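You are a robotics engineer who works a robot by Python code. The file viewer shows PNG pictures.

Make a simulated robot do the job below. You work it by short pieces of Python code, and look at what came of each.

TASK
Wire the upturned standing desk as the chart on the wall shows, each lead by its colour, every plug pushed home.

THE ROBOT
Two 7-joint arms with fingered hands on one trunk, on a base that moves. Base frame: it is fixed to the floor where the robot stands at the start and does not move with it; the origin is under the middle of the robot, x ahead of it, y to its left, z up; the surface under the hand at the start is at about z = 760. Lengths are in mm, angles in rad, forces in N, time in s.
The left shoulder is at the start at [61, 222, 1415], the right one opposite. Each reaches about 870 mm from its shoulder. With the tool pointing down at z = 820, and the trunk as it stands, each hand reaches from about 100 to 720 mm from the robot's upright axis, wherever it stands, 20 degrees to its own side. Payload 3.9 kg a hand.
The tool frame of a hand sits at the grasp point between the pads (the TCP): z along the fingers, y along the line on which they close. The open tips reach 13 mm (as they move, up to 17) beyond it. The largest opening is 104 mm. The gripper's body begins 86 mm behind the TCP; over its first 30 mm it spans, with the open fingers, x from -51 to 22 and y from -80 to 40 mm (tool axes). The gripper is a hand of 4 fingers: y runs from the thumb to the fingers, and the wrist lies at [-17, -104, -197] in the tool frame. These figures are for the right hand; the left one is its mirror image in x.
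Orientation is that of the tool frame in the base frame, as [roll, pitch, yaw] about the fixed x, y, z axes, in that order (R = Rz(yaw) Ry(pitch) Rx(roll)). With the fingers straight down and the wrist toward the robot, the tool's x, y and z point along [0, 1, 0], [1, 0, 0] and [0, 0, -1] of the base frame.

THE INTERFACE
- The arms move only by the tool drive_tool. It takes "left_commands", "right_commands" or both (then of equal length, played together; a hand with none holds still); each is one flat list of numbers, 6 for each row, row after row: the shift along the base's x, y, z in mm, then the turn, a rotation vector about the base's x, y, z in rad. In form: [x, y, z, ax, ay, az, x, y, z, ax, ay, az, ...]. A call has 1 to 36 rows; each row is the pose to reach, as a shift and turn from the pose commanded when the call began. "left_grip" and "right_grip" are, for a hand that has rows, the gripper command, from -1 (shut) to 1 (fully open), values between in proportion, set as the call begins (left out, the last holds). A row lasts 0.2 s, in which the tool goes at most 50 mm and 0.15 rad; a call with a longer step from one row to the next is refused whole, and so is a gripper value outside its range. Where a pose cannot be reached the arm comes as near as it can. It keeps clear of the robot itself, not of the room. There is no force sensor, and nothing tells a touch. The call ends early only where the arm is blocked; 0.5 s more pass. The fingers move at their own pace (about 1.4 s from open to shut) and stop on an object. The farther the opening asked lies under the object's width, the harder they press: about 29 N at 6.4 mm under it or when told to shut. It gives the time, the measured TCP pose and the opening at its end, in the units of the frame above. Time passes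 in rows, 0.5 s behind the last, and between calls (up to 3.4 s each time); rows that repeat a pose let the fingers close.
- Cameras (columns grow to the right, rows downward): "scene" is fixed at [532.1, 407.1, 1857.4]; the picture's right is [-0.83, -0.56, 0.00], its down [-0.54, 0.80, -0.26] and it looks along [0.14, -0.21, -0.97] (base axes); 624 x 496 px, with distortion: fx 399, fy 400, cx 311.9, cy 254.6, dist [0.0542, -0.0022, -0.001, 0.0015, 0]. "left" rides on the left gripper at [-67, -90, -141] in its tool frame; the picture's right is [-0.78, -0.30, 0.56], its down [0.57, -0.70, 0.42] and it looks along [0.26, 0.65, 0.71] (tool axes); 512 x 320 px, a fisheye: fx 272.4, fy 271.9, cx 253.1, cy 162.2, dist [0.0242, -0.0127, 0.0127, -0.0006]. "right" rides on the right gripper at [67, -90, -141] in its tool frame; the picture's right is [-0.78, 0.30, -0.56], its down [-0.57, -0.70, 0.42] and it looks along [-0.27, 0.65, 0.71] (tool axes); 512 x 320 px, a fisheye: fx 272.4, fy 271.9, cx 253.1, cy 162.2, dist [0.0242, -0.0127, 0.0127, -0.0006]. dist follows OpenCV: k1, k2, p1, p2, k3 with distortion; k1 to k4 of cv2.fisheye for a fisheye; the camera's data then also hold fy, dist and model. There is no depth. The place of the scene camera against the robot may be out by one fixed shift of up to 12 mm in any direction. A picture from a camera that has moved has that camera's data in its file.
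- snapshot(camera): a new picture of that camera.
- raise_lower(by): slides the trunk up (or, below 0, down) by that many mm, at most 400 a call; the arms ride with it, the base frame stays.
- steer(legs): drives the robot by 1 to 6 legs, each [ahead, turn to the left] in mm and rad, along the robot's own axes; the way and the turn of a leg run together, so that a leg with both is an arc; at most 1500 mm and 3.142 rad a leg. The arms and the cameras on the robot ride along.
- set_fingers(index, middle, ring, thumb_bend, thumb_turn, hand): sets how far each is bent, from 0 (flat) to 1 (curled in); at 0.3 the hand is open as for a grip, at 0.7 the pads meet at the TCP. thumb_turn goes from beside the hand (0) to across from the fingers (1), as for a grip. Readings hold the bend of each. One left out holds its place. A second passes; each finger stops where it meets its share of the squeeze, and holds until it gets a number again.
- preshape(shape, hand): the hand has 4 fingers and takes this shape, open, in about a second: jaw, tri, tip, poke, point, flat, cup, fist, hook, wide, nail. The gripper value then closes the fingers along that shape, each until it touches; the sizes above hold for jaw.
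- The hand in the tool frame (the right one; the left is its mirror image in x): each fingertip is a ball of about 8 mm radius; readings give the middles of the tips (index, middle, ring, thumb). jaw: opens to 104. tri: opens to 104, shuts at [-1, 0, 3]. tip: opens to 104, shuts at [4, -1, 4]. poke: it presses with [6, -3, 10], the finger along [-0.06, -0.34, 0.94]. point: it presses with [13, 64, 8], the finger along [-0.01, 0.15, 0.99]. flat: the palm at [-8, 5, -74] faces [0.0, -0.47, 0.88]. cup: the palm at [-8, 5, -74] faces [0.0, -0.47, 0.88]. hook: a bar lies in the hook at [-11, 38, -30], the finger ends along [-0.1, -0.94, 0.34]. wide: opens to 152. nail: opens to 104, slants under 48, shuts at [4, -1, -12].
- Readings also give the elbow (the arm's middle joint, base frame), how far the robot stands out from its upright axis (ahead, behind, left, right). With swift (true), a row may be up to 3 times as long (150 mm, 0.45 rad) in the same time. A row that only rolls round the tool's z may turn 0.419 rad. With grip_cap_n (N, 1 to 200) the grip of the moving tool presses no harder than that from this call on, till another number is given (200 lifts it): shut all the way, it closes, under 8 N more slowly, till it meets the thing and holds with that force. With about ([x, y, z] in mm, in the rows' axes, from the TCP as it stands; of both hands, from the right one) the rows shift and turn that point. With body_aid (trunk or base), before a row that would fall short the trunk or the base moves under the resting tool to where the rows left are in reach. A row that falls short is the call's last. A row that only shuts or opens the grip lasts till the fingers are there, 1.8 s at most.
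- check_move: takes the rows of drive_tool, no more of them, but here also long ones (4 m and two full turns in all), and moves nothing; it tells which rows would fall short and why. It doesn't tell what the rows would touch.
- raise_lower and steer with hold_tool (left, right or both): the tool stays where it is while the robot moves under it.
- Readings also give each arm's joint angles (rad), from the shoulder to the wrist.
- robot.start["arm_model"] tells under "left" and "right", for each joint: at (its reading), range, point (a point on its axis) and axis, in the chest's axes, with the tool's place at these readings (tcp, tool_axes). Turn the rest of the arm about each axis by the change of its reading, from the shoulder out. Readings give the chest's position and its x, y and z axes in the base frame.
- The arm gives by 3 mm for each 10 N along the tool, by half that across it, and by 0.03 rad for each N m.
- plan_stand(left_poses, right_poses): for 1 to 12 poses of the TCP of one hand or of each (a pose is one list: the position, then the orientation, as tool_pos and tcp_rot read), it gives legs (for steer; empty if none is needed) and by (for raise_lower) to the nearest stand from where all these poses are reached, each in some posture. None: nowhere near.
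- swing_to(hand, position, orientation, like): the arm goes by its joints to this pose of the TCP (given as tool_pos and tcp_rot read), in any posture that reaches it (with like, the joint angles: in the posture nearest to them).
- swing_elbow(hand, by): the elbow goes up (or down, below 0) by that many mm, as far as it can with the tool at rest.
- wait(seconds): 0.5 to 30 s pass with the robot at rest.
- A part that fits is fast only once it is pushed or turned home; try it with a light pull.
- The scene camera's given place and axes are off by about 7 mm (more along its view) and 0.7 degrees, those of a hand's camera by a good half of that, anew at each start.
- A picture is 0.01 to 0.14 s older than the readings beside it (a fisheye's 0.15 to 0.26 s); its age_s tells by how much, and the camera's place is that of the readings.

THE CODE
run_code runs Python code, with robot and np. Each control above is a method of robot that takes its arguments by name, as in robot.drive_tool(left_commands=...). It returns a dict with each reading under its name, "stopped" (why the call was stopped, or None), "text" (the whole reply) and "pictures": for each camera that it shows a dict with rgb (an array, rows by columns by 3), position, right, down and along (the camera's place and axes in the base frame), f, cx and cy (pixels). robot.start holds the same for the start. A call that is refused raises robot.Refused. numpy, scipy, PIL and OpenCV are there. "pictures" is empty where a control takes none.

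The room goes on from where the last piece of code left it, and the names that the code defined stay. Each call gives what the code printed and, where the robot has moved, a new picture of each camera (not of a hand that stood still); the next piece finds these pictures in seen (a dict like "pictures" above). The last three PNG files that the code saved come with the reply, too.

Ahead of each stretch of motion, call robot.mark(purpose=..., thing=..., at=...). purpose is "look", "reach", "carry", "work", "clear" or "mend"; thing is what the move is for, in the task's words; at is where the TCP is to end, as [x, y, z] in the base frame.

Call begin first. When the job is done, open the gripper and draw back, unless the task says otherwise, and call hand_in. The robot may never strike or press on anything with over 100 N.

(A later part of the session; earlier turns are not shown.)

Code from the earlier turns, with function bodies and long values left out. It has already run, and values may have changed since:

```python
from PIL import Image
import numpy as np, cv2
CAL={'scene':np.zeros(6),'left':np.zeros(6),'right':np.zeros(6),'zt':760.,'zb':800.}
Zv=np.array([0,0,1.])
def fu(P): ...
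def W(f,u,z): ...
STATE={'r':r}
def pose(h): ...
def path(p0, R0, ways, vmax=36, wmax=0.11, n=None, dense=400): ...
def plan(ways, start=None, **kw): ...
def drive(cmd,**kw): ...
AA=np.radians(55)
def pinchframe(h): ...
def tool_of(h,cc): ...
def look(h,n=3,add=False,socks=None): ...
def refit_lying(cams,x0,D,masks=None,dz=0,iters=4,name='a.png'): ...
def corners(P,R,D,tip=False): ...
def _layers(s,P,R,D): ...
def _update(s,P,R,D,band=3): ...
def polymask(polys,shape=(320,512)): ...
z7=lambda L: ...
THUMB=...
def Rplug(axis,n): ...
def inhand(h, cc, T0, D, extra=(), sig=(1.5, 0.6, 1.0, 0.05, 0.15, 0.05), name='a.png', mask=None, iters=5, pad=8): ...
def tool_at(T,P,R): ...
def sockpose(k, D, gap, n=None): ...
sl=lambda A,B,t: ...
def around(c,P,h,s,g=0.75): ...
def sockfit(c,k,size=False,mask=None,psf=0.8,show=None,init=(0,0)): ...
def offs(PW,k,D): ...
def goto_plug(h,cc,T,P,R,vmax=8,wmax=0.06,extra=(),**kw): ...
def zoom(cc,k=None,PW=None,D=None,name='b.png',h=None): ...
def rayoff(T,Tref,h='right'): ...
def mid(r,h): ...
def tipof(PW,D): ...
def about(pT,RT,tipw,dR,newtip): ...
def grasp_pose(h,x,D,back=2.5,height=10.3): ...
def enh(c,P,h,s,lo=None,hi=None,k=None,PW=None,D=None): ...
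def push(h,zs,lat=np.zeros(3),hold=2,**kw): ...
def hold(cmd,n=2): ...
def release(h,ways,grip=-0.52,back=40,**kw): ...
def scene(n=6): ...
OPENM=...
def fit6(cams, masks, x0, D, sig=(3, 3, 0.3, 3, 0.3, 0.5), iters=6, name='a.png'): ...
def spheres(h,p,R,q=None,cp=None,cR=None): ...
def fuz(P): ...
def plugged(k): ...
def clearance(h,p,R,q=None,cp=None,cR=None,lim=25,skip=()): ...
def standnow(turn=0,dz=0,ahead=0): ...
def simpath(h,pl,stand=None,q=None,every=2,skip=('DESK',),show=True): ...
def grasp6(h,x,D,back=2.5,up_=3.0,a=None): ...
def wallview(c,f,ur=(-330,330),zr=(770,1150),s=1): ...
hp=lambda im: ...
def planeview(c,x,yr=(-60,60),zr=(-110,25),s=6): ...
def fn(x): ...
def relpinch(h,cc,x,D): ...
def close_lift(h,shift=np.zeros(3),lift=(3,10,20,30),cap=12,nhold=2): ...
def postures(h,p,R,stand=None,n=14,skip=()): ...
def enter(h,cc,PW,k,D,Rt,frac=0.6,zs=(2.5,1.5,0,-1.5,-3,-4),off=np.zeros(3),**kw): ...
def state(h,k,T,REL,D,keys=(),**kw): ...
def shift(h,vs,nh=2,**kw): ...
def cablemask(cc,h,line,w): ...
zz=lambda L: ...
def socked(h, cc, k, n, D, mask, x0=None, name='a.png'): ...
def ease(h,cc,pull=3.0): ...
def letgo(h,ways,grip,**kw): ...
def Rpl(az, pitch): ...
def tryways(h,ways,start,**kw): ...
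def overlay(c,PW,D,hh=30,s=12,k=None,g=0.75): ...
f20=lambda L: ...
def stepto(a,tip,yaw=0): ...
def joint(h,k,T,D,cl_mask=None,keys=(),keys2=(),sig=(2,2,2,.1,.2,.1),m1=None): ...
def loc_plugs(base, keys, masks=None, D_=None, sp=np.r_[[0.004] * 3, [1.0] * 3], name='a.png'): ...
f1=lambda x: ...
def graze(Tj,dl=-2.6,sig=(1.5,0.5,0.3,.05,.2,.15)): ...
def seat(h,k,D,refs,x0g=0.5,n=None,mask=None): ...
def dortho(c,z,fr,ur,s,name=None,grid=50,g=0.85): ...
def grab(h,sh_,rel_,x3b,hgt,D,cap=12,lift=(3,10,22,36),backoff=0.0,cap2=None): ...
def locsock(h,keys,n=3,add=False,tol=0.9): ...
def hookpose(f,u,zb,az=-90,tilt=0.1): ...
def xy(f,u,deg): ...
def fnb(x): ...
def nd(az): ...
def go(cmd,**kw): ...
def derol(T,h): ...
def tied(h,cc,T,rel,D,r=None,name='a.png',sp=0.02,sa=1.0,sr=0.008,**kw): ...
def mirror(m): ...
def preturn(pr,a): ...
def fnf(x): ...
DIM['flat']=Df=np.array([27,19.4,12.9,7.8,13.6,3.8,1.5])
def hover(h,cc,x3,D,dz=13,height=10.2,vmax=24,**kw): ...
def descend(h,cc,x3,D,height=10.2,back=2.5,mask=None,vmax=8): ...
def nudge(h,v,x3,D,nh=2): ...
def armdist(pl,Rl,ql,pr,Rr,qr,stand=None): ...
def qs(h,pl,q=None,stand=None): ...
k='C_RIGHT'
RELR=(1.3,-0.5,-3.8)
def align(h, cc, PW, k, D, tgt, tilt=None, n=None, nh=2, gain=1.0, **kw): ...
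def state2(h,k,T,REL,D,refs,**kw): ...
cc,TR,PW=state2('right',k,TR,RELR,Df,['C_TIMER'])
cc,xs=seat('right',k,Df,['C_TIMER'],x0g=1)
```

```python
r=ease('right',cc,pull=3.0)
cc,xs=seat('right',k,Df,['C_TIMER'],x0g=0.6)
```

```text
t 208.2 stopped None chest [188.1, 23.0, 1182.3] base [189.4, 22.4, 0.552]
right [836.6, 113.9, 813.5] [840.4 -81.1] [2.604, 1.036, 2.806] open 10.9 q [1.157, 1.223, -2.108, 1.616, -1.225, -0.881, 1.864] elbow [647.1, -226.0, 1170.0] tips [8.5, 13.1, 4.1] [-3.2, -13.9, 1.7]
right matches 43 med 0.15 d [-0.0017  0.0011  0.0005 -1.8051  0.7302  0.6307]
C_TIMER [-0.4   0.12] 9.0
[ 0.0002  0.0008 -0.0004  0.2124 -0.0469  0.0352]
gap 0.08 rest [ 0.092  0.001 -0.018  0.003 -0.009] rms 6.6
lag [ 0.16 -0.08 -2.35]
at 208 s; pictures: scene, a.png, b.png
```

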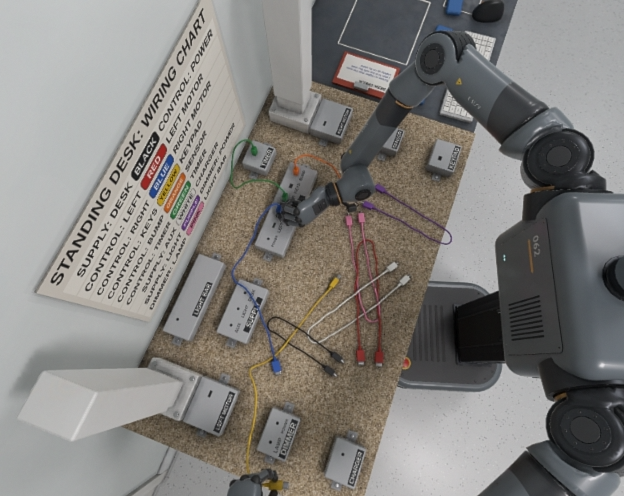

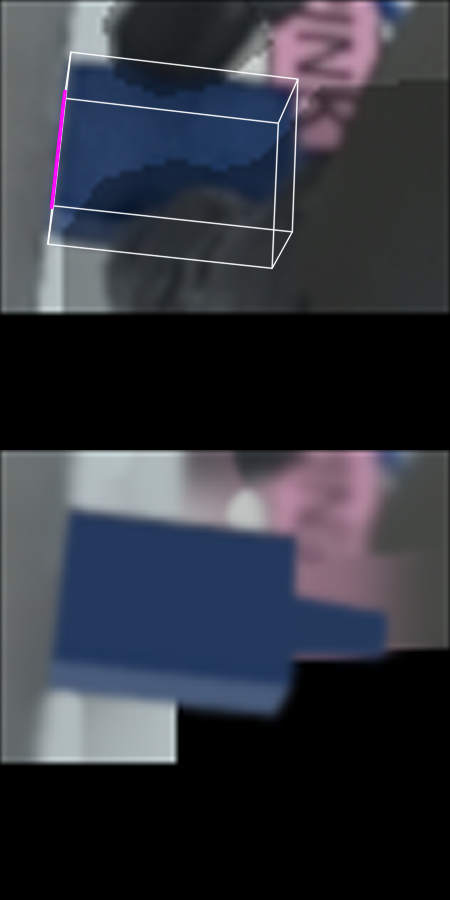

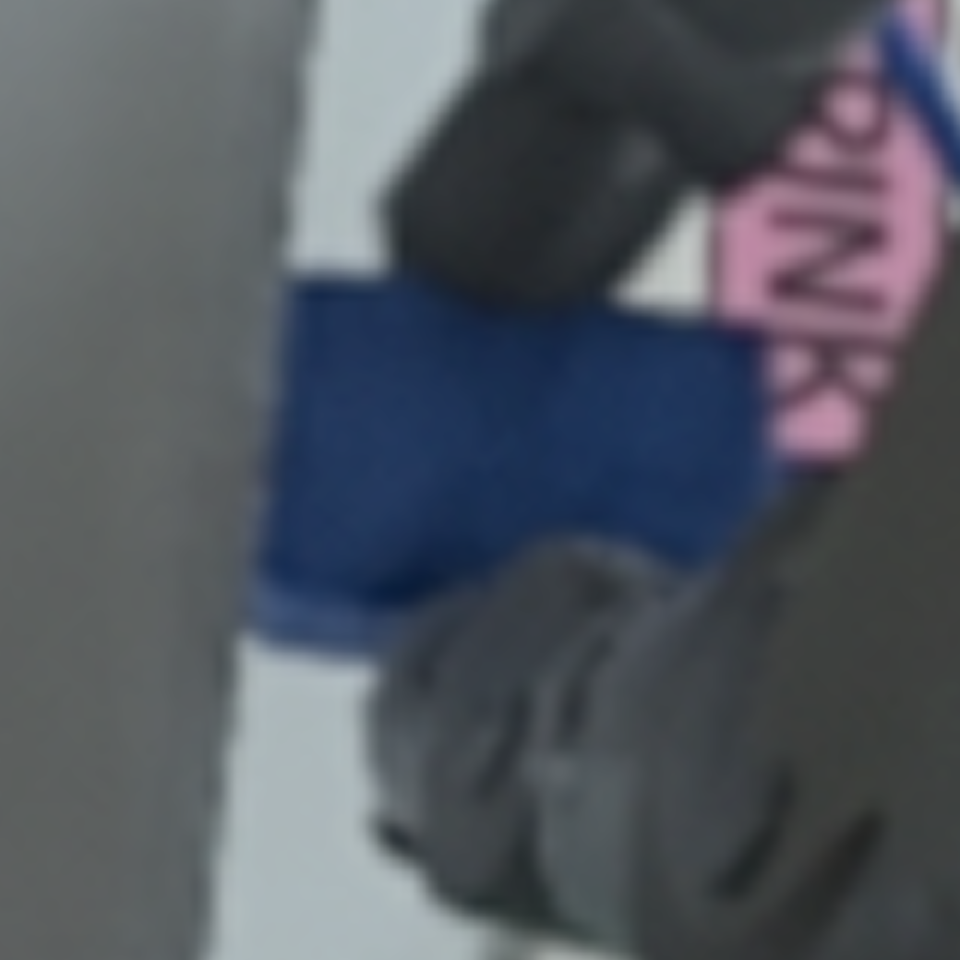

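```python
plugged('C_RIGHT')
sc=scene();cl=look('left')
BL=refit_lying([sc],xy(701,311,135),Df,iters=6);print(fu(BL[:2]),np.degrees(BL[2]-0.231))
pb,Rb,Tb=grasp6('right',np.r_[BL,0,0,0],Df,up_=10.2-Df[2]/2)
stR=STATE['cmd'];zt_=stR[1][:,2]
wR=[(stR[0]-zt_*30+Zv*6,stR[1]),(W(770,20,930),sl(stR[1],Rb,0.35)),(W(715,230,890),sl(stR[1],Rb,0.85)),(pb+Zv*45,Rb),(pb+Zv*14,Rb)]
plR=path(*stR,wR);q=simpath('right',plR,every=2);print(tryways('right',wR,stR))
ql=np.array(STATE['r']['left_joint angles']);print(armdist(*pose('left'),ql,*plR[-1],q))
postures('right',pb,Rb,skip=('DESK',))
```

```text
left matches 448 med 0.07 d [-0.0006  0.0032 -0.0007 -1.2899  2.5913 -1.6799]
plug [612.72 460.44   2.45] [0.21 0.21 0.02]
[702.  307.6] 127.15902620898068
0 [828. -83. 823.] [ 1.06  1.29 -1.97  1.69 -1.26 -0.84  1.79] e 0 elb [ 563. -388. 1165.] {'CONTROL': ('th1', 13), 'P_C_TIMER': ('th1', 11), 'Q_C_TIMER': ('th1', 16), 'P_C_RIGHT': ('idx1', 2), 'Q_C_RIGHT': ('idx1', 9)}
2 [796. -70. 863.] [ 1.04  1.44 -1.88  1.94 -1.08 -0.75  1.68] e 0 elb [ 541. -413. 1187.] {}
4 [783. -35. 904.] [ 1.08  1.48 -1.79  2.11 -0.71 -0.68  1.53] e 0 elb [ 537. -416. 1201.] {}
6 [774.   8. 928.] [ 1.17  1.42 -1.74  2.2  -0.31 -0.7   1.41] e 0 elb [ 553. -400. 1206.] {}
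8 [760.  50. 929.] [ 1.2   1.32 -1.69  2.21 -0.04 -0.75  1.41] e 0 elb [ 574. -376. 1199.] {}
10 [746.  97. 923.] [ 1.22  1.18 -1.63  2.16  0.19 -0.8   1.46] e 0 elb [ 595. -344. 1186.] {}
12 [732. 148. 914.] [ 1.21  1.02 -1.57  2.07  0.36 -0.81  1.53] e 0 elb [ 611. -307. 1166.] {}
14 [721. 200. 900.] [ 1.19  0.87 -1.5   1.94  0.5  -0.8   1.6 ] e 0 elb [ 620. -269. 1142.] {}
16 [712. 254. 877.] [ 1.14  0.69 -1.45  1.76  0.6  -0.75  1.66] e 0 elb [ 619. -226. 1110.] {}
18 [706. 300. 824.] [ 1.06  0.49 -1.43  1.5   0.63 -0.64  1.68] e 0 elb [ 603. -182. 1068.] {}
20 [706. 301. 784.] [ 0.99  0.42 -1.43  1.38  0.6  -0.57  1.65] e 0 elb [ 589. -173. 1043.] {'SUPPLY': ('ring1', 19)}
(22, 'every row is in reach')
(205, 'idx3', 'cam')
[0.44, -0.2, -0.45, 1.23, 0.22, -0.94, 0.68] [429.0, -90.0, 936.0] {'SUPPLY': ('palmR', 13)}
[0.43, -0.21, -0.44, 1.23, 0.22, -0.94, 0.67] [429.0, -89.0, 936.0] {'SUPPLY': ('palmR', 13)}
[0.43, -0.21, -0.44, 1.23, 0.22, -0.94, 0.67] [429.0, -89.0, 936.0] {'SUPPLY': ('palmR', 13)}
[0.45, -0.15, -0.51, 1.24, 0.26, -0.92, 0.73] [439.0, -100.0, 936.0] {'SUPPLY': ('palmR', 13)}
[0.49, -0.06, -0.61, 1.26, 0.32, -0.9, 0.83] [456.0, -116.0, 937.0] {'SUPPLY': ('palmR', 13)}
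[0.55, 0.06, -0.77, 1.28, 0.41, -0.85, 0.98] [484.0, -137.0, 945.0] {'SUPPLY': ('palmR', 13)}
[0.64, 0.17, -0.92, 1.3, 0.48, -0.78, 1.14] [513.0, -154.0, 961.0] {'SUPPLY': ('palmR', 13)}
[0.74, 0.27, -1.1, 1.32, 0.54, -0.7, 1.3] [541.0, -166.0, 983.0] {'SUPPLY': ('palmR', 13)}
[0.93, 0.38, -1.37, 1.33, 0.59, -0.57, 1.58] [578.0, -171.0, 1027.0] {'SUPPLY': ('palmR', 13)}
[0.77, 0.26, -0.84, 1.05, -2.27, 0.68, -2.37] [549.0, -160.0, 993.0] {'SUPPLY': ('palmR', 13)}
[1.02, 0.38, -1.28, 1.03, -2.0, 0.49, -2.15] [592.0, -158.0, 1052.0] {'SUPPLY': ('palmR', 13)}
[1.74, 0.1, -2.32, 1.1, -2.61, 0.05, -0.29] [579.0, -29.0, 1209.0] {'SUPPLY': ('palmR', 13)}
[1.85, -0.05, -2.51, 1.26, 2.83, 0.25, 0.81] [550.0, 5.0, 1222.0] {'SUPPLY': ('palmR', 13)}
at 208 s; pictures: scene, a.png
```

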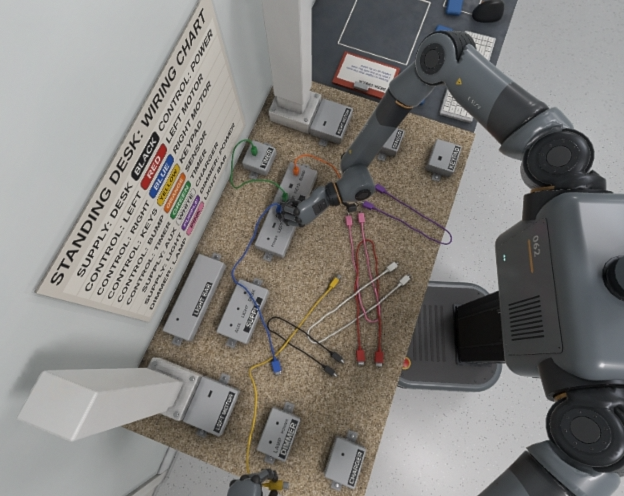

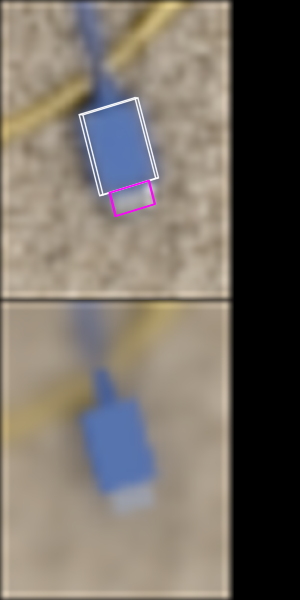

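```python
robot.mark(purpose='reach',thing='blue lead, second plug',at=[float(v) for v in pb])
cmd=hold(plan({'right':wR},start={'right':stR}),2);cmd['right_commands']=[0.0]*12+cmd['right_commands']
r=go(cmd,right_grip=-0.52)
cc=look('right');sc=scene()
x3=refit_lying([cc],BL,Df,[OPENM['right']]);relpinch('right',cc,np.r_[x3,0,0,0],Df)
x6=fit6([cc],[OPENM['right']],np.r_[x3,0,0,0],Df,sig=(3,3,0.3,0.5,0.1,0.1),name='b.png')
```

```text
t 214.2 stopped None chest [188.2, 22.6, 1181.6] base [189.4, 22.4, 0.552]
right [619.6, 452.3, 784.2] [706.8 298.1] [-3.01, -0.594, 2.178] open 27.4 q [1.23, 0.463, -1.756, 1.386, 0.543, -0.396, 2.04] elbow [634.5, -16.7, 1101.1] tips [9.6, 20.5, 4.3] [-0.4, -21.3, 3.5]
right matches 141 med 0.1 d [-0.0034 -0.0029  0.0003 -0.7557 -1.043   0.848 ]
plug [612.54 461.74   2.48] [0.04 0.04 0.  ]
pinch rel plug [-5.62  1.17 18.44] height 24.89 ball line [-0.027 -1.     0.   ]
fit [612.89 461.94   2.43  -0.45   0.13  -0.  ] sd [0.06 0.15 0.01 0.27 0.01 0.02] rms [5.7]
at 214 s; pictures: scene, right, a.png, b.png
```

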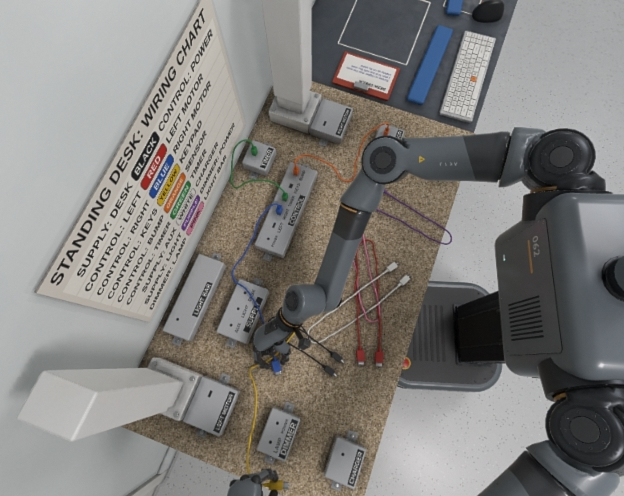

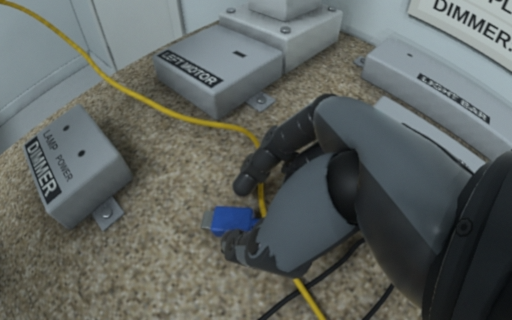

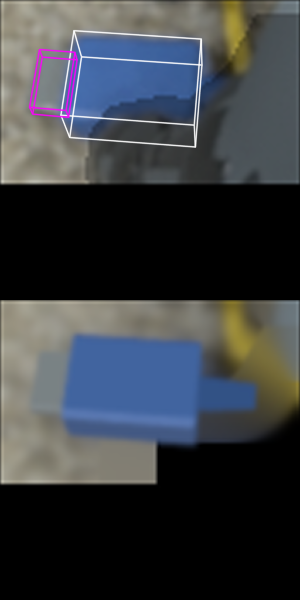

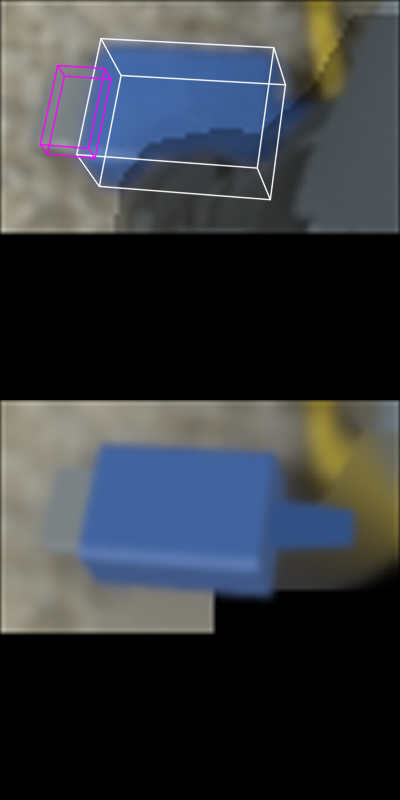

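```python
cl=look('left',n=6)
x6=fit6([cc,cl,sc],[OPENM['right'],THUMB['left'],None],np.r_[x3,0,0.05,0],Df,sig=(3,3,0.3,1.5,0.15,0.1),name='a.png')
Image.fromarray(np.hstack([around(cl,np.r_[x3[:2],765],30,12),around(cc,np.r_[x3[:2],765],45,8)])).save('b.png')
```

```text
left matches 369 med 0.07 d [-0.001   0.003  -0.0008 -1.2317  2.5422 -1.6104]
fit [612.57 460.76   2.42   1.78   0.15   0.01] sd [0.04 0.06 0.   0.11 0.01 0.01] rms [5.68, 9.33, 10.55]
at 214 s; pictures: a.png, b.png
```

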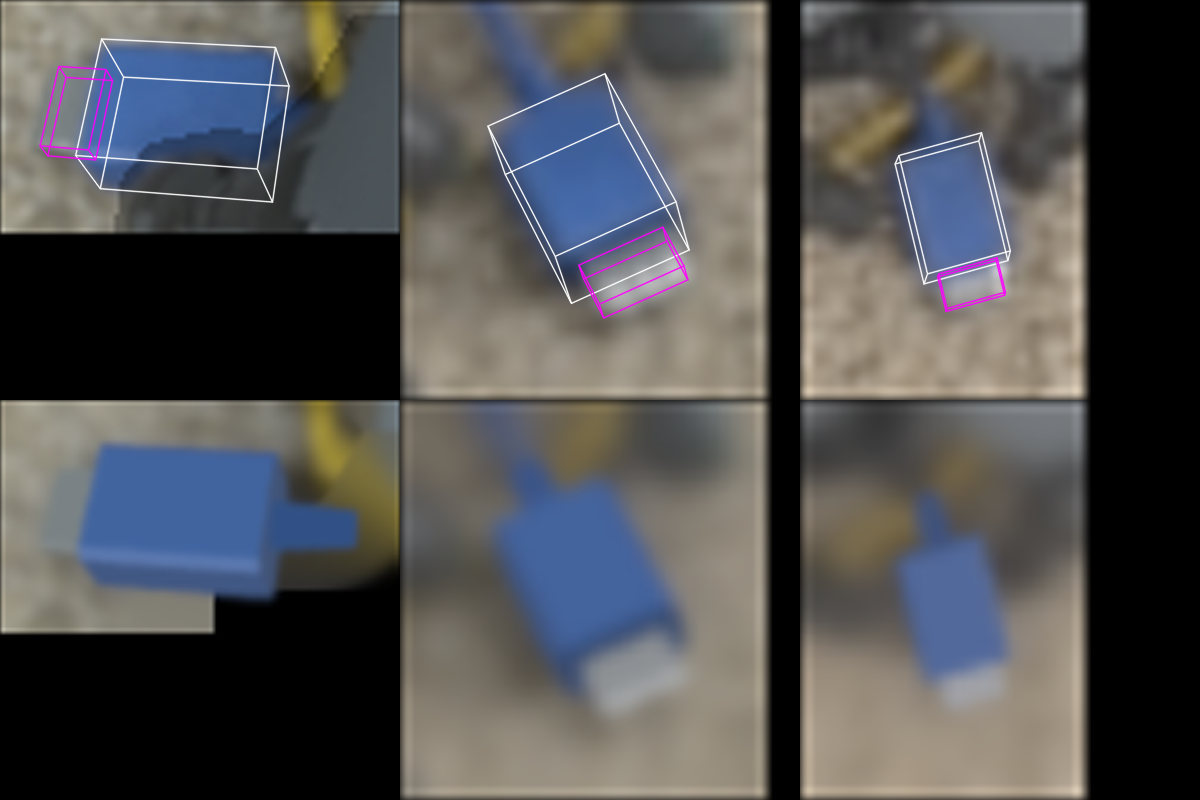

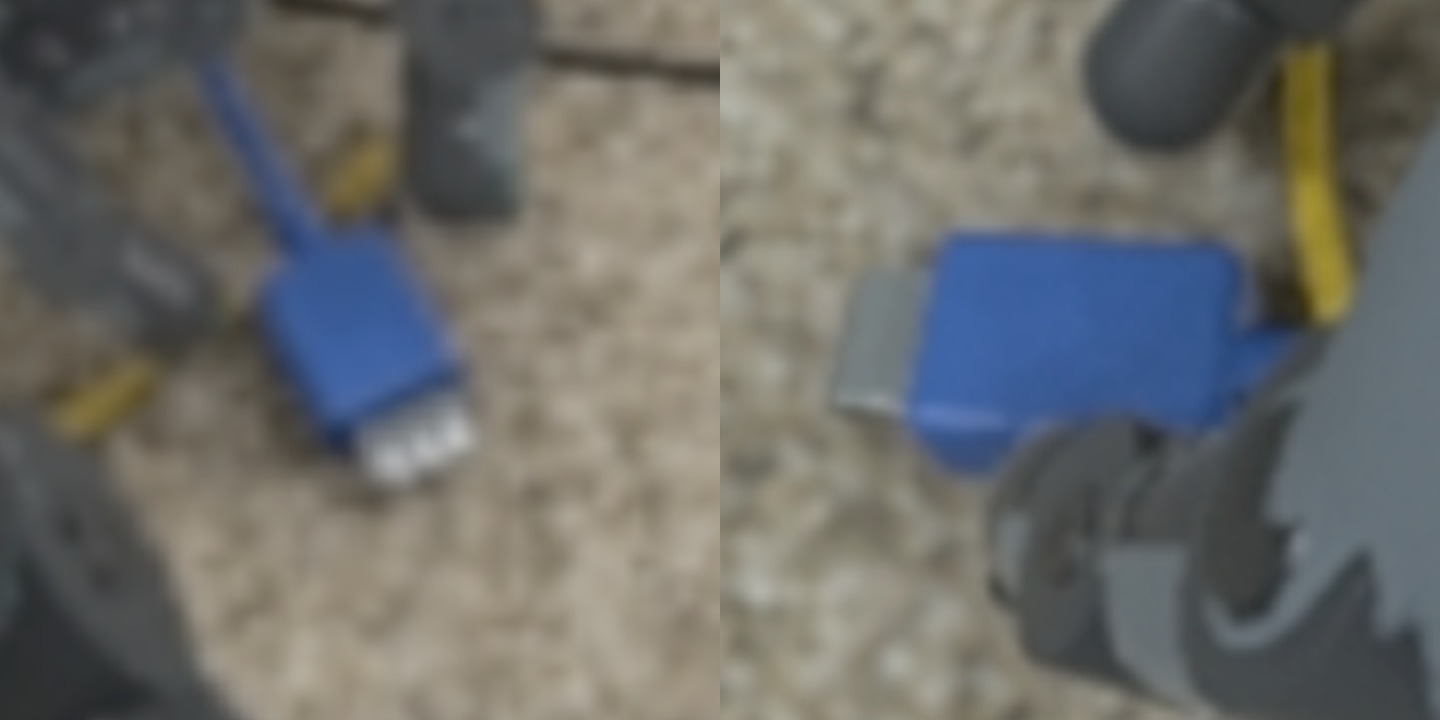

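```python
print(AA)
for a_ in (43,47):
    pb,Rb,Tb=grasp6('right',x6,Df,up_=2.0,a=np.radians(a_) if AA<2 else a_)
    print(a_,'pinch height',round((pb+Rb@pinchframe('right')[0])[2]-CAL['zt'],1),clearance('right',pb,Rb))
    ph,Rh=tool_at(Tb,*sockpose('RMOTOR',Df,-Df[3]));print(clearance('right',ph,Rh,lim=40),np.round(fuz(ph+Rh@np.array([67,-90,-141.]))))
postures('right',ph,Rh,n=20)
```

```text
0.9599310885968813
43 pinch height 10.6 {'SUPPLY': ('palmR', 10), 'DESK': ('th1', 2)}
{'RMOTORBOX': ('th1', 7), 'RPLATE': ('th1', 26), 'P_SENSOR': ('cam', 35), 'Q_SENSOR': ('cam', 28)} [ 668. -463.  860.]
47 pinch height 10.6 {'SUPPLY': ('palmR', 16), 'DESK': ('th1', 2)}
{'RMOTORBOX': ('th1', 7), 'SENSORBOX': ('cam', 32), 'RPLATE': ('th1', 26), 'P_SENSOR': ('cam', 27), 'Q_SENSOR': ('cam', 25)} [ 665. -463.  849.]
[0.08, 0.26, 0.9, 1.65, 1.16, -1.46, -2.05] [396.0, -289.0, 911.0] {'RMOTORBOX': ('th1', 7), 'SENSORBOX': ('cam', 32), 'RPLATE': ('th1', 26), 'P_SENSOR': ('cam', 27), 'Q_SENSOR': ('cam', 25)}
[-0.3, 0.75, 0.46, 1.64, 1.72, -0.92, -1.97] [336.0, -424.0, 983.0] {'RMOTORBOX': ('th1', 7), 'SENSORBOX': ('cam', 32), 'RPLATE': ('th1', 26), 'P_SENSOR': ('cam', 27), 'Q_SENSOR': ('cam', 25)}
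[-0.39, 0.99, 0.31, 1.62, 2.03, -0.73, -2.06] [341.0, -464.0, 1038.0] {'RMOTORBOX': ('th1', 7), 'SENSORBOX': ('cam', 32), 'RPLATE': ('th1', 26), 'P_SENSOR': ('cam', 27), 'Q_SENSOR': ('cam', 25)}
[-0.42, 1.14, 0.22, 1.59, 2.26, -0.63, -2.18] [352.0, -480.0, 1073.0] {'RMOTORBOX': ('th1', 7), 'SENSORBOX': ('cam', 32), 'RPLATE': ('th1', 26), 'P_SENSOR': ('cam', 27), 'Q_SENSOR': ('cam', 25)}
[-0.43, 1.25, 0.14, 1.56, 2.47, -0.58, -2.3] [364.0, -487.0, 1099.0] {'RMOTORBOX': ('th1', 7), 'SENSORBOX': ('cam', 32), 'RPLATE': ('th1', 26), 'P_SENSOR': ('cam', 27), 'Q_SENSOR': ('cam', 25)}
[-0.24, 0.71, 0.41, 1.26, -1.23, 0.98, 0.74] [348.0, -411.0, 972.0] {'RMOTORBOX': ('th1', 7), 'SENSORBOX': ('cam', 32), 'RPLATE': ('th1', 26), 'P_SENSOR': ('cam', 27), 'Q_SENSOR': ('cam', 25)}
[-0.24, 0.71, 0.41, 1.26, -1.22, 0.98, 0.74] [348.0, -411.0, 972.0] {'RMOTORBOX': ('th1', 7), 'SENSORBOX': ('cam', 32), 'RPLATE': ('th1', 26), 'P_SENSOR': ('cam', 27), 'Q_SENSOR': ('cam', 25)}
[-0.31, 0.85, 0.25, 1.27, -0.98, 0.86, 0.67] [345.0, -437.0, 1000.0] {'RMOTORBOX': ('th1', 7), 'SENSORBOX': ('cam', 32), 'RPLATE': ('th1', 26), 'P_SENSOR': ('cam', 27), 'Q_SENSOR': ('cam', 25)}
[-0.39, 1.16, -0.08, 1.36, -0.37, 0.64, 0.38] [357.0, -477.0, 1068.0] {'RMOTORBOX': ('th1', 7), 'SENSORBOX': ('cam', 32), 'RPLATE': ('th1', 26), 'P_SENSOR': ('cam', 27), 'Q_SENSOR': ('cam', 25)}
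[-0.39, 1.16, -0.08, 1.36, -0.37, 0.64, 0.38] [357.0, -477.0, 1068.0] {'RMOTORBOX': ('th1', 7), 'SENSORBOX': ('cam', 32), 'RPLATE': ('th1', 26), 'P_SENSOR': ('cam', 27), 'Q_SENSOR': ('cam', 25)}
[-0.4, 1.17, -0.09, 1.37, -0.35, 0.64, 0.37] [357.0, -478.0, 1070.0] {'RMOTORBOX': ('th1', 7), 'SENSORBOX': ('cam', 32), 'RPLATE': ('th1', 26), 'P_SENSOR': ('cam', 27), 'Q_SENSOR': ('cam', 25)}
[-0.4, 1.2, -0.12, 1.38, -0.28, 0.62, 0.33] [360.0, -480.0, 1077.0] {'RMOTORBOX': ('th1', 7), 'SENSORBOX': ('cam', 32), 'RPLATE': ('th1', 26), 'P_SENSOR': ('cam', 27), 'Q_SENSOR': ('cam', 25)}
[-0.4, 1.21, -0.13, 1.38, -0.25, 0.61, 0.31] [361.0, -481.0, 1080.0] {'RMOTORBOX': ('th1', 7), 'SENSORBOX': ('cam', 32), 'RPLATE': ('th1', 26), 'P_SENSOR': ('cam', 27), 'Q_SENSOR': ('cam', 25)}
[-0.41, 1.3, -0.22, 1.43, -0.04, 0.58, 0.18] [369.0, -487.0, 1100.0] {'RMOTORBOX': ('th1', 7), 'SENSORBOX': ('cam', 32), 'RPLATE': ('th1', 26), 'P_SENSOR': ('cam', 27), 'Q_SENSOR': ('cam', 25)}
[-0.4, 1.38, -0.31, 1.47, 0.17, 0.56, 0.05] [379.0, -490.0, 1121.0] {'RMOTORBOX': ('th1', 7), 'SENSORBOX': ('cam', 32), 'RPLATE': ('th1', 26), 'P_SENSOR': ('cam', 27), 'Q_SENSOR': ('cam', 25)}
[-0.37, 1.46, -0.4, 1.51, 0.35, 0.56, -0.07] [389.0, -491.0, 1139.0] {'RMOTORBOX': ('th1', 7), 'SENSORBOX': ('cam', 32), 'RPLATE': ('th1', 26), 'P_SENSOR': ('cam', 27), 'Q_SENSOR': ('cam', 25)}
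[-0.36, 1.48, -0.43, 1.52, 0.4, 0.56, -0.11] [392.0, -491.0, 1144.0] {'RMOTORBOX': ('th1', 7), 'SENSORBOX': ('cam', 32), 'RPLATE': ('th1', 26), 'P_SENSOR': ('cam', 27), 'Q_SENSOR': ('cam', 25)}
[-0.0, 1.7, -0.96, 1.62, 0.88, 0.63, -0.41] [433.0, -481.0, 1194.0] {'RMOTORBOX': ('th1', 7), 'SENSORBOX': ('cam', 32), 'RPLATE': ('th1', 26), 'P_SENSOR': ('cam', 27), 'Q_SENSOR': ('cam', 25)}
at 214 s; pictures: none, as the robot has not moved
```

```python
def descend6(h,cc,x6,D,a,up_=2.0,back=2.5,others=(),vmax=8):
    p_,R_,T_=grasp6(h,x6,D,back=back,up_=up_,a=a)
    st=tool_of(h,cc);dz=st[0][2]-p_[2]
    r=drive(hold(plan({h:[(p_+Zv*dz*0.6,R_),(p_,R_)]},start={h:st},vmax=vmax)))
    cc=look(h);cams=[cc]+[look(o) if o!='scene' else scene() for o in others]
    xb=fit6(cams,[OPENM[h]]+[None if o=='scene' else THUMB[o] for o in others],x6,D,sig=(2,2,0.2,0.3,0.04,0.03))
    T,sh_,rel_=relpinch(h,cc,xb,D)
    Image.fromarray(around(cc,np.r_[xb[:2],765],50,8)).save('b.png')
    return cc,xb,T,sh_,rel_
cc,xb,TR,sh_,rel_=descend6('right',cc,x6,Df,np.radians(47),others=('left',))
```

```text
t 215.9 stopped None chest [188.0, 22.3, 1181.5] base [189.4, 22.4, 0.552]
right [616.3, 454.9, 770.1] [704.2 301.4] [-3.005, -0.586, 2.145] open 26.5 q [1.189, 0.422, -1.737, 1.344, 0.504, -0.429, 2.059] elbow [628.0, -12.2, 1083.3] tips [8.5, 16.5, 2.9] [1.3, -18.5, 2.1]
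right matches 138 med 0.1 d [-0.0005 -0.0001  0.0007 -0.6212 -1.5828  0.7033]
left matches 351 med 0.07 d [-0.0015  0.0026 -0.0002 -1.3357  2.8511 -1.6178]
fit [612.91 460.18   2.41   1.39   0.1   -0.  ] sd [0.05 0.06 0.   0.11 0.01 0.01] rms [6.31, 9.42]
pinch rel plug [ 0.1  -0.57  2.87] height 10.68 ball line [ 0.013 -1.    -0.003]
at 216 s; pictures: scene, right, a.png, b.png
```

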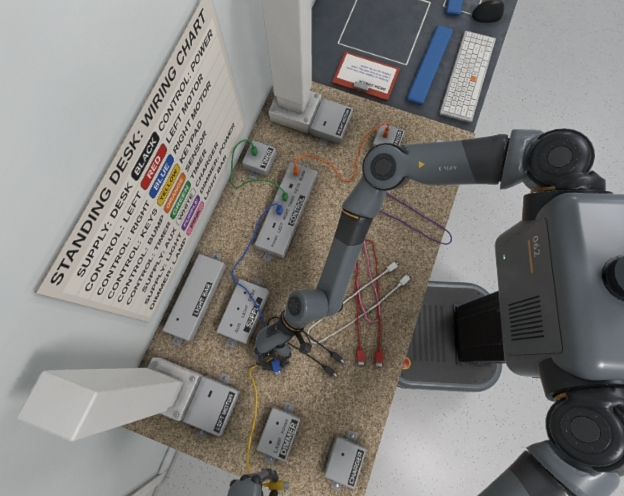

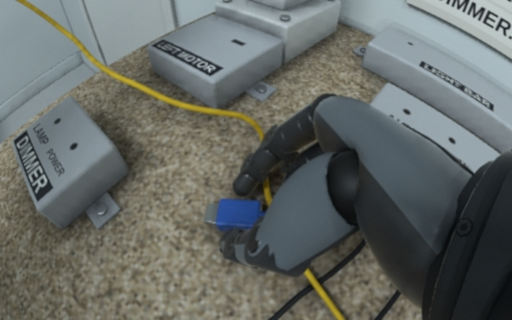

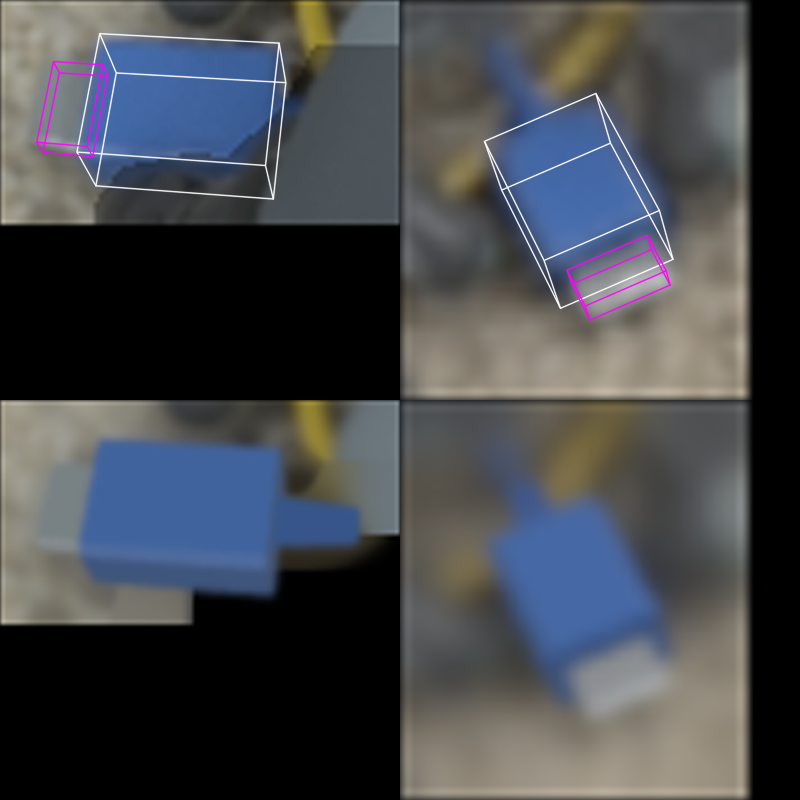

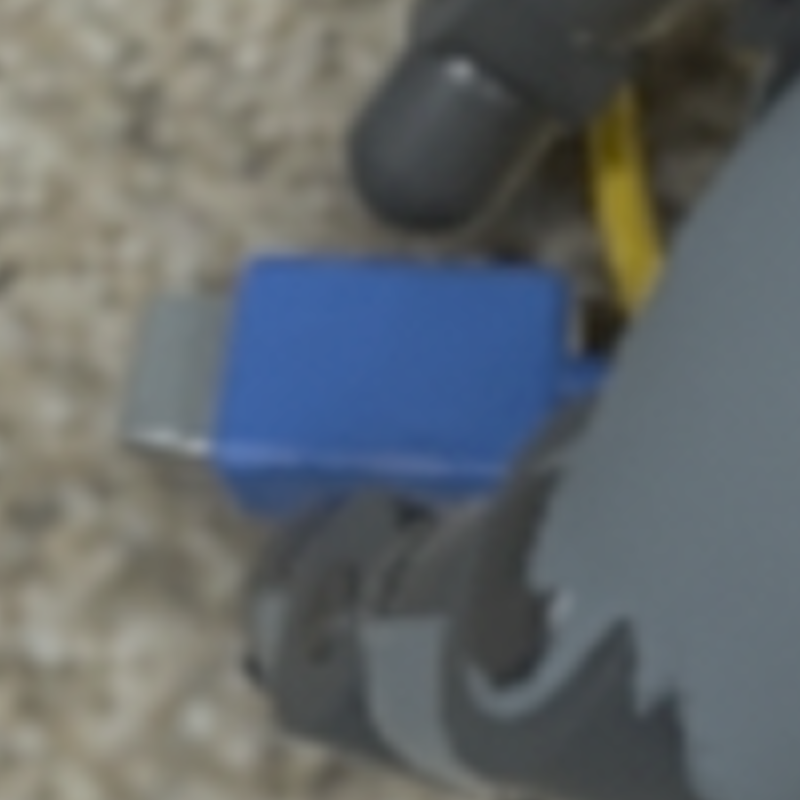

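```python
robot.mark(purpose='carry',thing='blue lead, second plug',at=[float(v) for v in pose('right')[0]+Zv*36])
r=grab('right',sh_,rel_,xb,9.0,Df,cap=14,backoff=6)
cc=look('right');TR,PW=tied('right',cc,TR,(2.0,-0.7,-2.7),Df,sp=0.1)
print(np.round(fuz(PW[0]),1),np.round(fuz(PW[1].T),3))
Image.fromarray(around(cc,PW[0],60,7)).save('b.png')
```

```text
t 216.6 stopped None chest [188.0, 22.4, 1181.6] base [189.4, 22.4, 0.552]
right [616.8, 453.0, 771.5] [704.3 299.4] [-3.009, -0.585, 2.146] open 26.2 q [1.183, 0.429, -1.733, 1.349, 0.497, -0.429, 2.061] elbow [625.5, -14.4, 1087.1] tips [8.7, 18.7, 3.9] [0.2, -21.9, 3.7]
t 218.7 stopped None chest [189.0, 21.9, 1179.7] base [189.4, 22.4, 0.552]
right [622.0, 448.7, 805.6] [708.4 294. ] [-3.005, -0.585, 2.146] open 12.7 q [1.271, 0.504, -1.751, 1.464, 0.557, -0.457, 2.072] elbow [642.4, -20.1, 1115.0] tips [8.1, 12.2, 4.2] [-1.8, -18.1, 3.4]
right matches 153 med 0.1 d [ 0.0006  0.0002  0.0013 -0.7849 -0.3036  1.6532]
in hand change [-2.168 -0.609  0.022 -0.001  0.001  0.114] sd [0.064 0.103 0.163 0.007 0.008 0.005] rms [8.2]
rel [-0.31 -1.28 -2.68]
[705.5 298.9 801.1] [[-0.658  0.746 -0.103]
 [-0.751 -0.661  0.011]
 [-0.06   0.085  0.995]]
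at 219 s; pictures: scene, right, a.png, b.png
```

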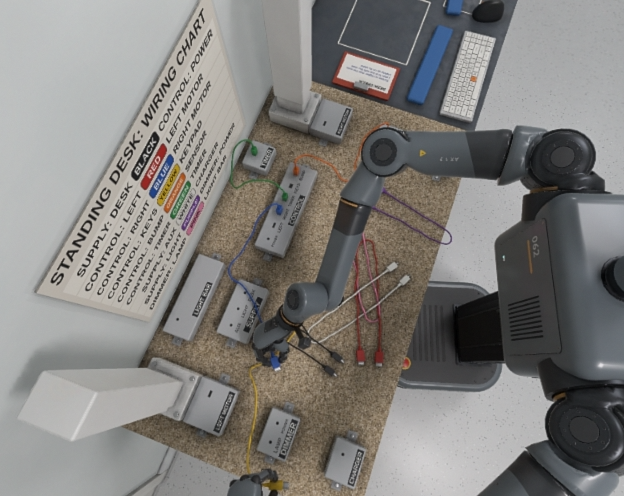

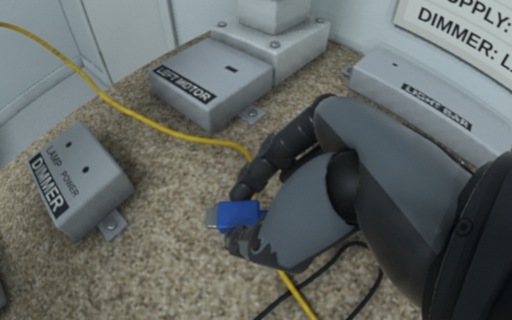

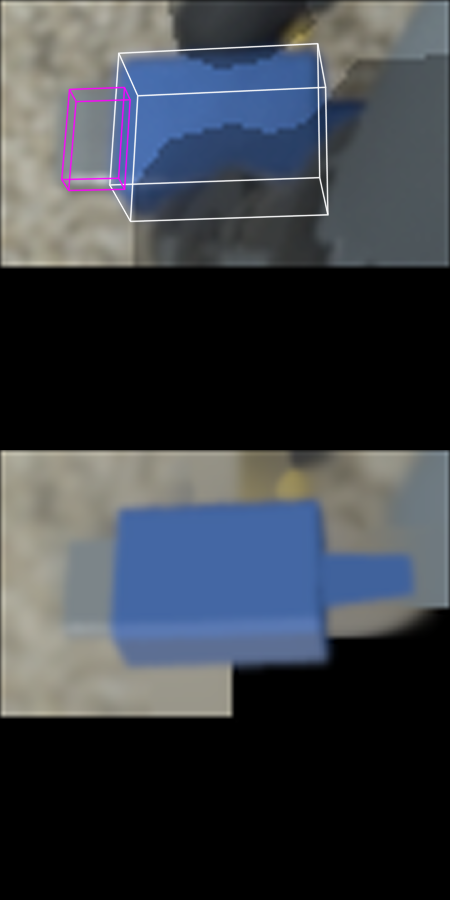

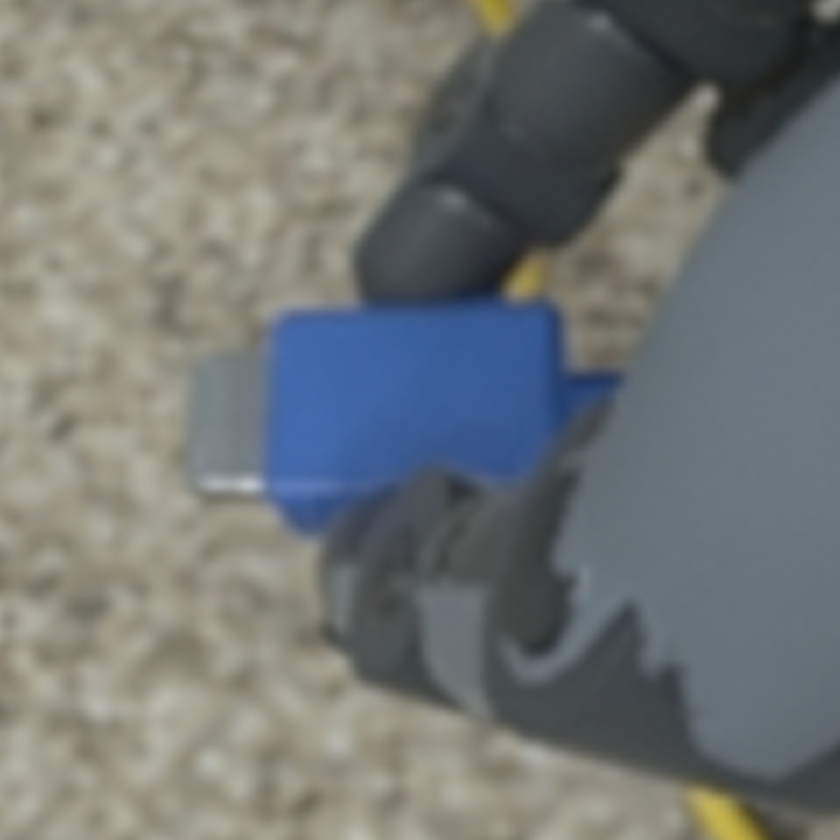

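```python
cl=look('left')
T2,PW2=tied('right',cc,TR,(-0.3,-1.2,-2.7),Df,sp=0.1,extra=[(cl,THUMB['left'])]);print(np.round(fuz(PW2[1].T),3))
TR=T2;RELR=(-0.3,-1.2,-2.7)
print([j['range'] for j in robot.start['arm_model']['right']['joints']] if 'joints' in robot.start['arm_model']['right'] else robot.start['arm_model']['right'].keys())
k='RMOTOR';stR=tool_of('right',cc);pg,Rg=tool_at(TR,*sockpose(k,Df,9))
wR=[tool_at(TR,W(745,255,900),Rpl(145,25)),tool_at(TR,W(830,110,1090),Rpl(165,55)),tool_at(TR,W(910,-100,1180),Rpl(178,75)),tool_at(TR,W(915,-270,1090),Rpl(180,85)),tool_at(TR,W(850,-350,920),Rpl(180,90)),(pg+Zv*25,Rg),(pg,Rg)]
plR=path(*stR,wR,vmax=45,wmax=0.14);print(len(plR));q=simpath('right',plR,every=2);print(tryways('right',wR,stR,vmax=45,wmax=0.14))
```

```text
left matches 385 med 0.07 d [-0.0014  0.0022  0.0001 -1.6513  2.2949 -2.0499]
in hand change [-0.055 -0.177 -0.069 -0.004  0.013 -0.011] sd [0.044 0.059 0.093 0.007 0.007 0.004] rms [8.1, 10.3]
rel [-0.3  -1.37 -2.78]
[[-0.649  0.752 -0.116]
 [-0.757 -0.653  0.008]
 [-0.07   0.093  0.993]]
dict_keys(['at', 'range', 'point', 'axis', 'slides', 'tcp', 'tool_axes'])
27
0 [715. 290. 820.] [ 1.29  0.53 -1.72  1.5   0.64 -0.5   1.94] e 0 elb [ 624. -171. 1125.] {}
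2 [740. 263. 886.] [ 1.53  0.64 -1.79  1.63  0.89 -0.54  1.63] e 0 elb [ 633. -179. 1201.] {}
4 [769. 224. 958.] [ 1.69  0.8  -1.81  1.76  1.05 -0.59  1.33] e 0 elb [ 628. -209. 1260.] {}
6 [ 796.  177. 1028.] [ 1.81  0.97 -1.79  1.86  1.16 -0.64  1.03] e 0 elb [ 612. -250. 1299.] {}
8 [ 826.  119. 1089.] [ 1.87  1.15 -1.76  1.93  1.27 -0.66  0.69] e 0 elb [ 590. -297. 1319.] {}
10 [ 859.   51. 1135.] [ 1.88  1.35 -1.71  1.96  1.38 -0.64  0.34] e 0 elb [ 563. -347. 1320.] {}
12 [ 889.  -25. 1171.] [ 1.85  1.53 -1.64  1.94  1.58 -0.62 -0.07] e 0 elb [ 533. -389. 1314.] {}
14 [ 909. -109. 1185.] [ 1.77  1.71 -1.56  1.91  1.84 -0.58 -0.55] e 0 elb [ 497. -424. 1301.] {}
16 [ 916. -192. 1155.] [ 1.65  1.86 -1.54  1.88  2.11 -0.52 -0.97] e 0 elb [ 461. -449. 1290.] {}
18 [ 914. -263. 1102.] [ 1.55  1.96 -1.59  1.8   2.54 -0.47 -1.55] e 0 elb [ 436. -462. 1284.] {}
20 [ 889. -308. 1031.] [ 1.67  2.01 -1.9   1.75  2.83 -0.47 -2.11] e 57 elb [ 421. -469. 1277.] {}
22 [ 857. -337.  953.] [ 2.36  2.21 -2.54  1.73  2.83 -0.5  -2.32] e 122 elb [ 389. -483. 1224.] {}
24 [ 829. -380.  880.] [ 2.44  2.46 -2.54  1.65  2.72 -0.63 -2.43] e 211 elb [ 351. -483. 1166.] {}
26 [ 824. -387.  831.] [ 2.53  2.54 -2.54  1.61  2.6  -0.67 -2.45] e 292 elb [ 349. -479. 1143.] {'RMOTORBOX': ('th1', 20)}
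(28, 'every row is in reach')
at 219 s; pictures: scene, a.png
```

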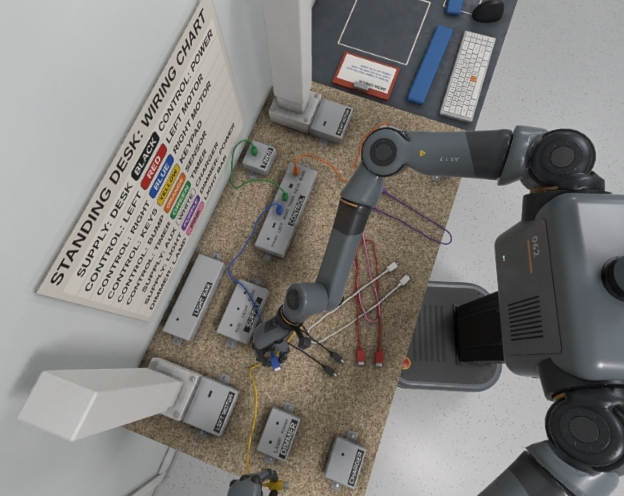

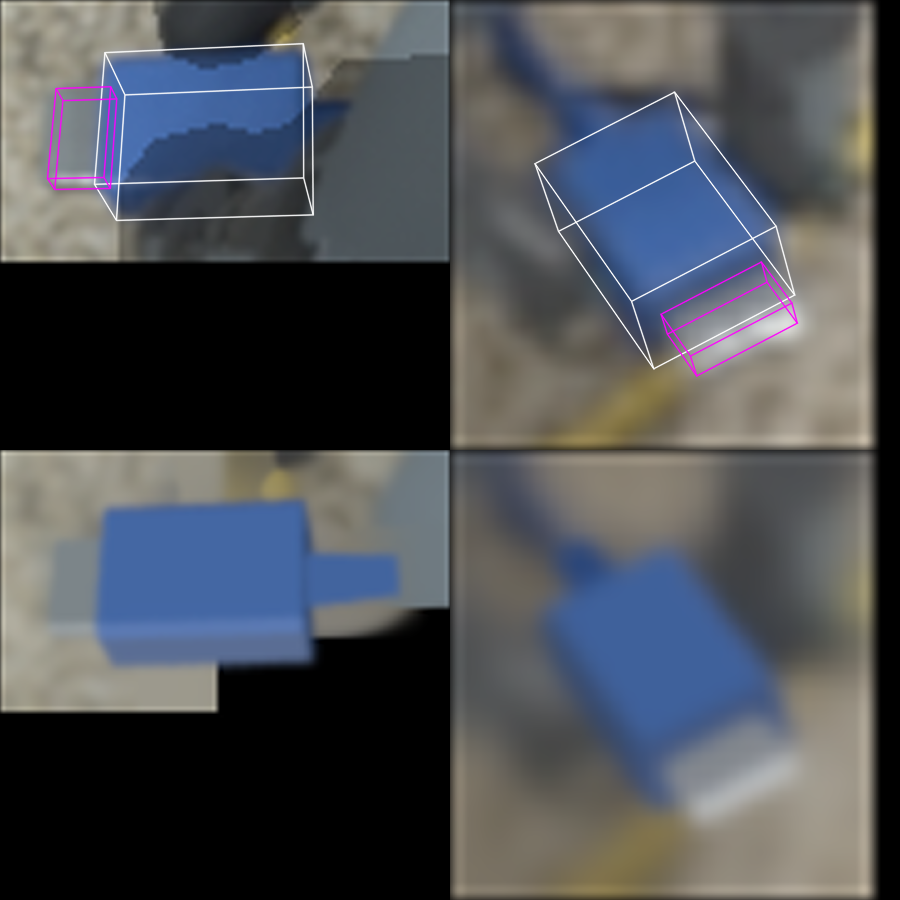

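```python
wR=[tool_at(TR,W(745,255,900),Rpl(145,25)),tool_at(TR,W(835,110,1070),Rpl(165,55)),tool_at(TR,W(920,-100,1150),Rpl(178,75)),tool_at(TR,W(925,-260,1060),Rpl(180,85)),tool_at(TR,W(860,-345,925),Rpl(180,90))]
print(tryways('right',wR+[(pg+Zv*25,Rg),(pg,Rg)],stR,vmax=42,wmax=0.13))
robot.mark(purpose='carry',thing='blue lead, second plug, to RIGHT MOTOR',at=[float(v) for v in pg])
r=go(hold(plan({'right':wR},start={'right':stR},vmax=42,wmax=0.13),1))
sc=scene();dortho(sc,800,(560,1030),(-520,320),1.6,'a.png')
```

```text
(29, 'every row is in reach')
t 225.6 stopped None chest [187.7, 22.4, 1179.7] base [189.4, 22.4, 0.552]
right [913.6, -140.5, 931.8] [ 857.  -346.4] [2.74, 0.784, 2.935] open 12.8 q [-0.251, 0.826, 0.517, 1.827, 1.677, -0.922, -1.651] elbow [450.7, -340.1, 998.3] tips [8.1, 12.2, 4.2] [-1.8, -18.1, 3.4]
at 226 s; pictures: scene, right, a.png
```

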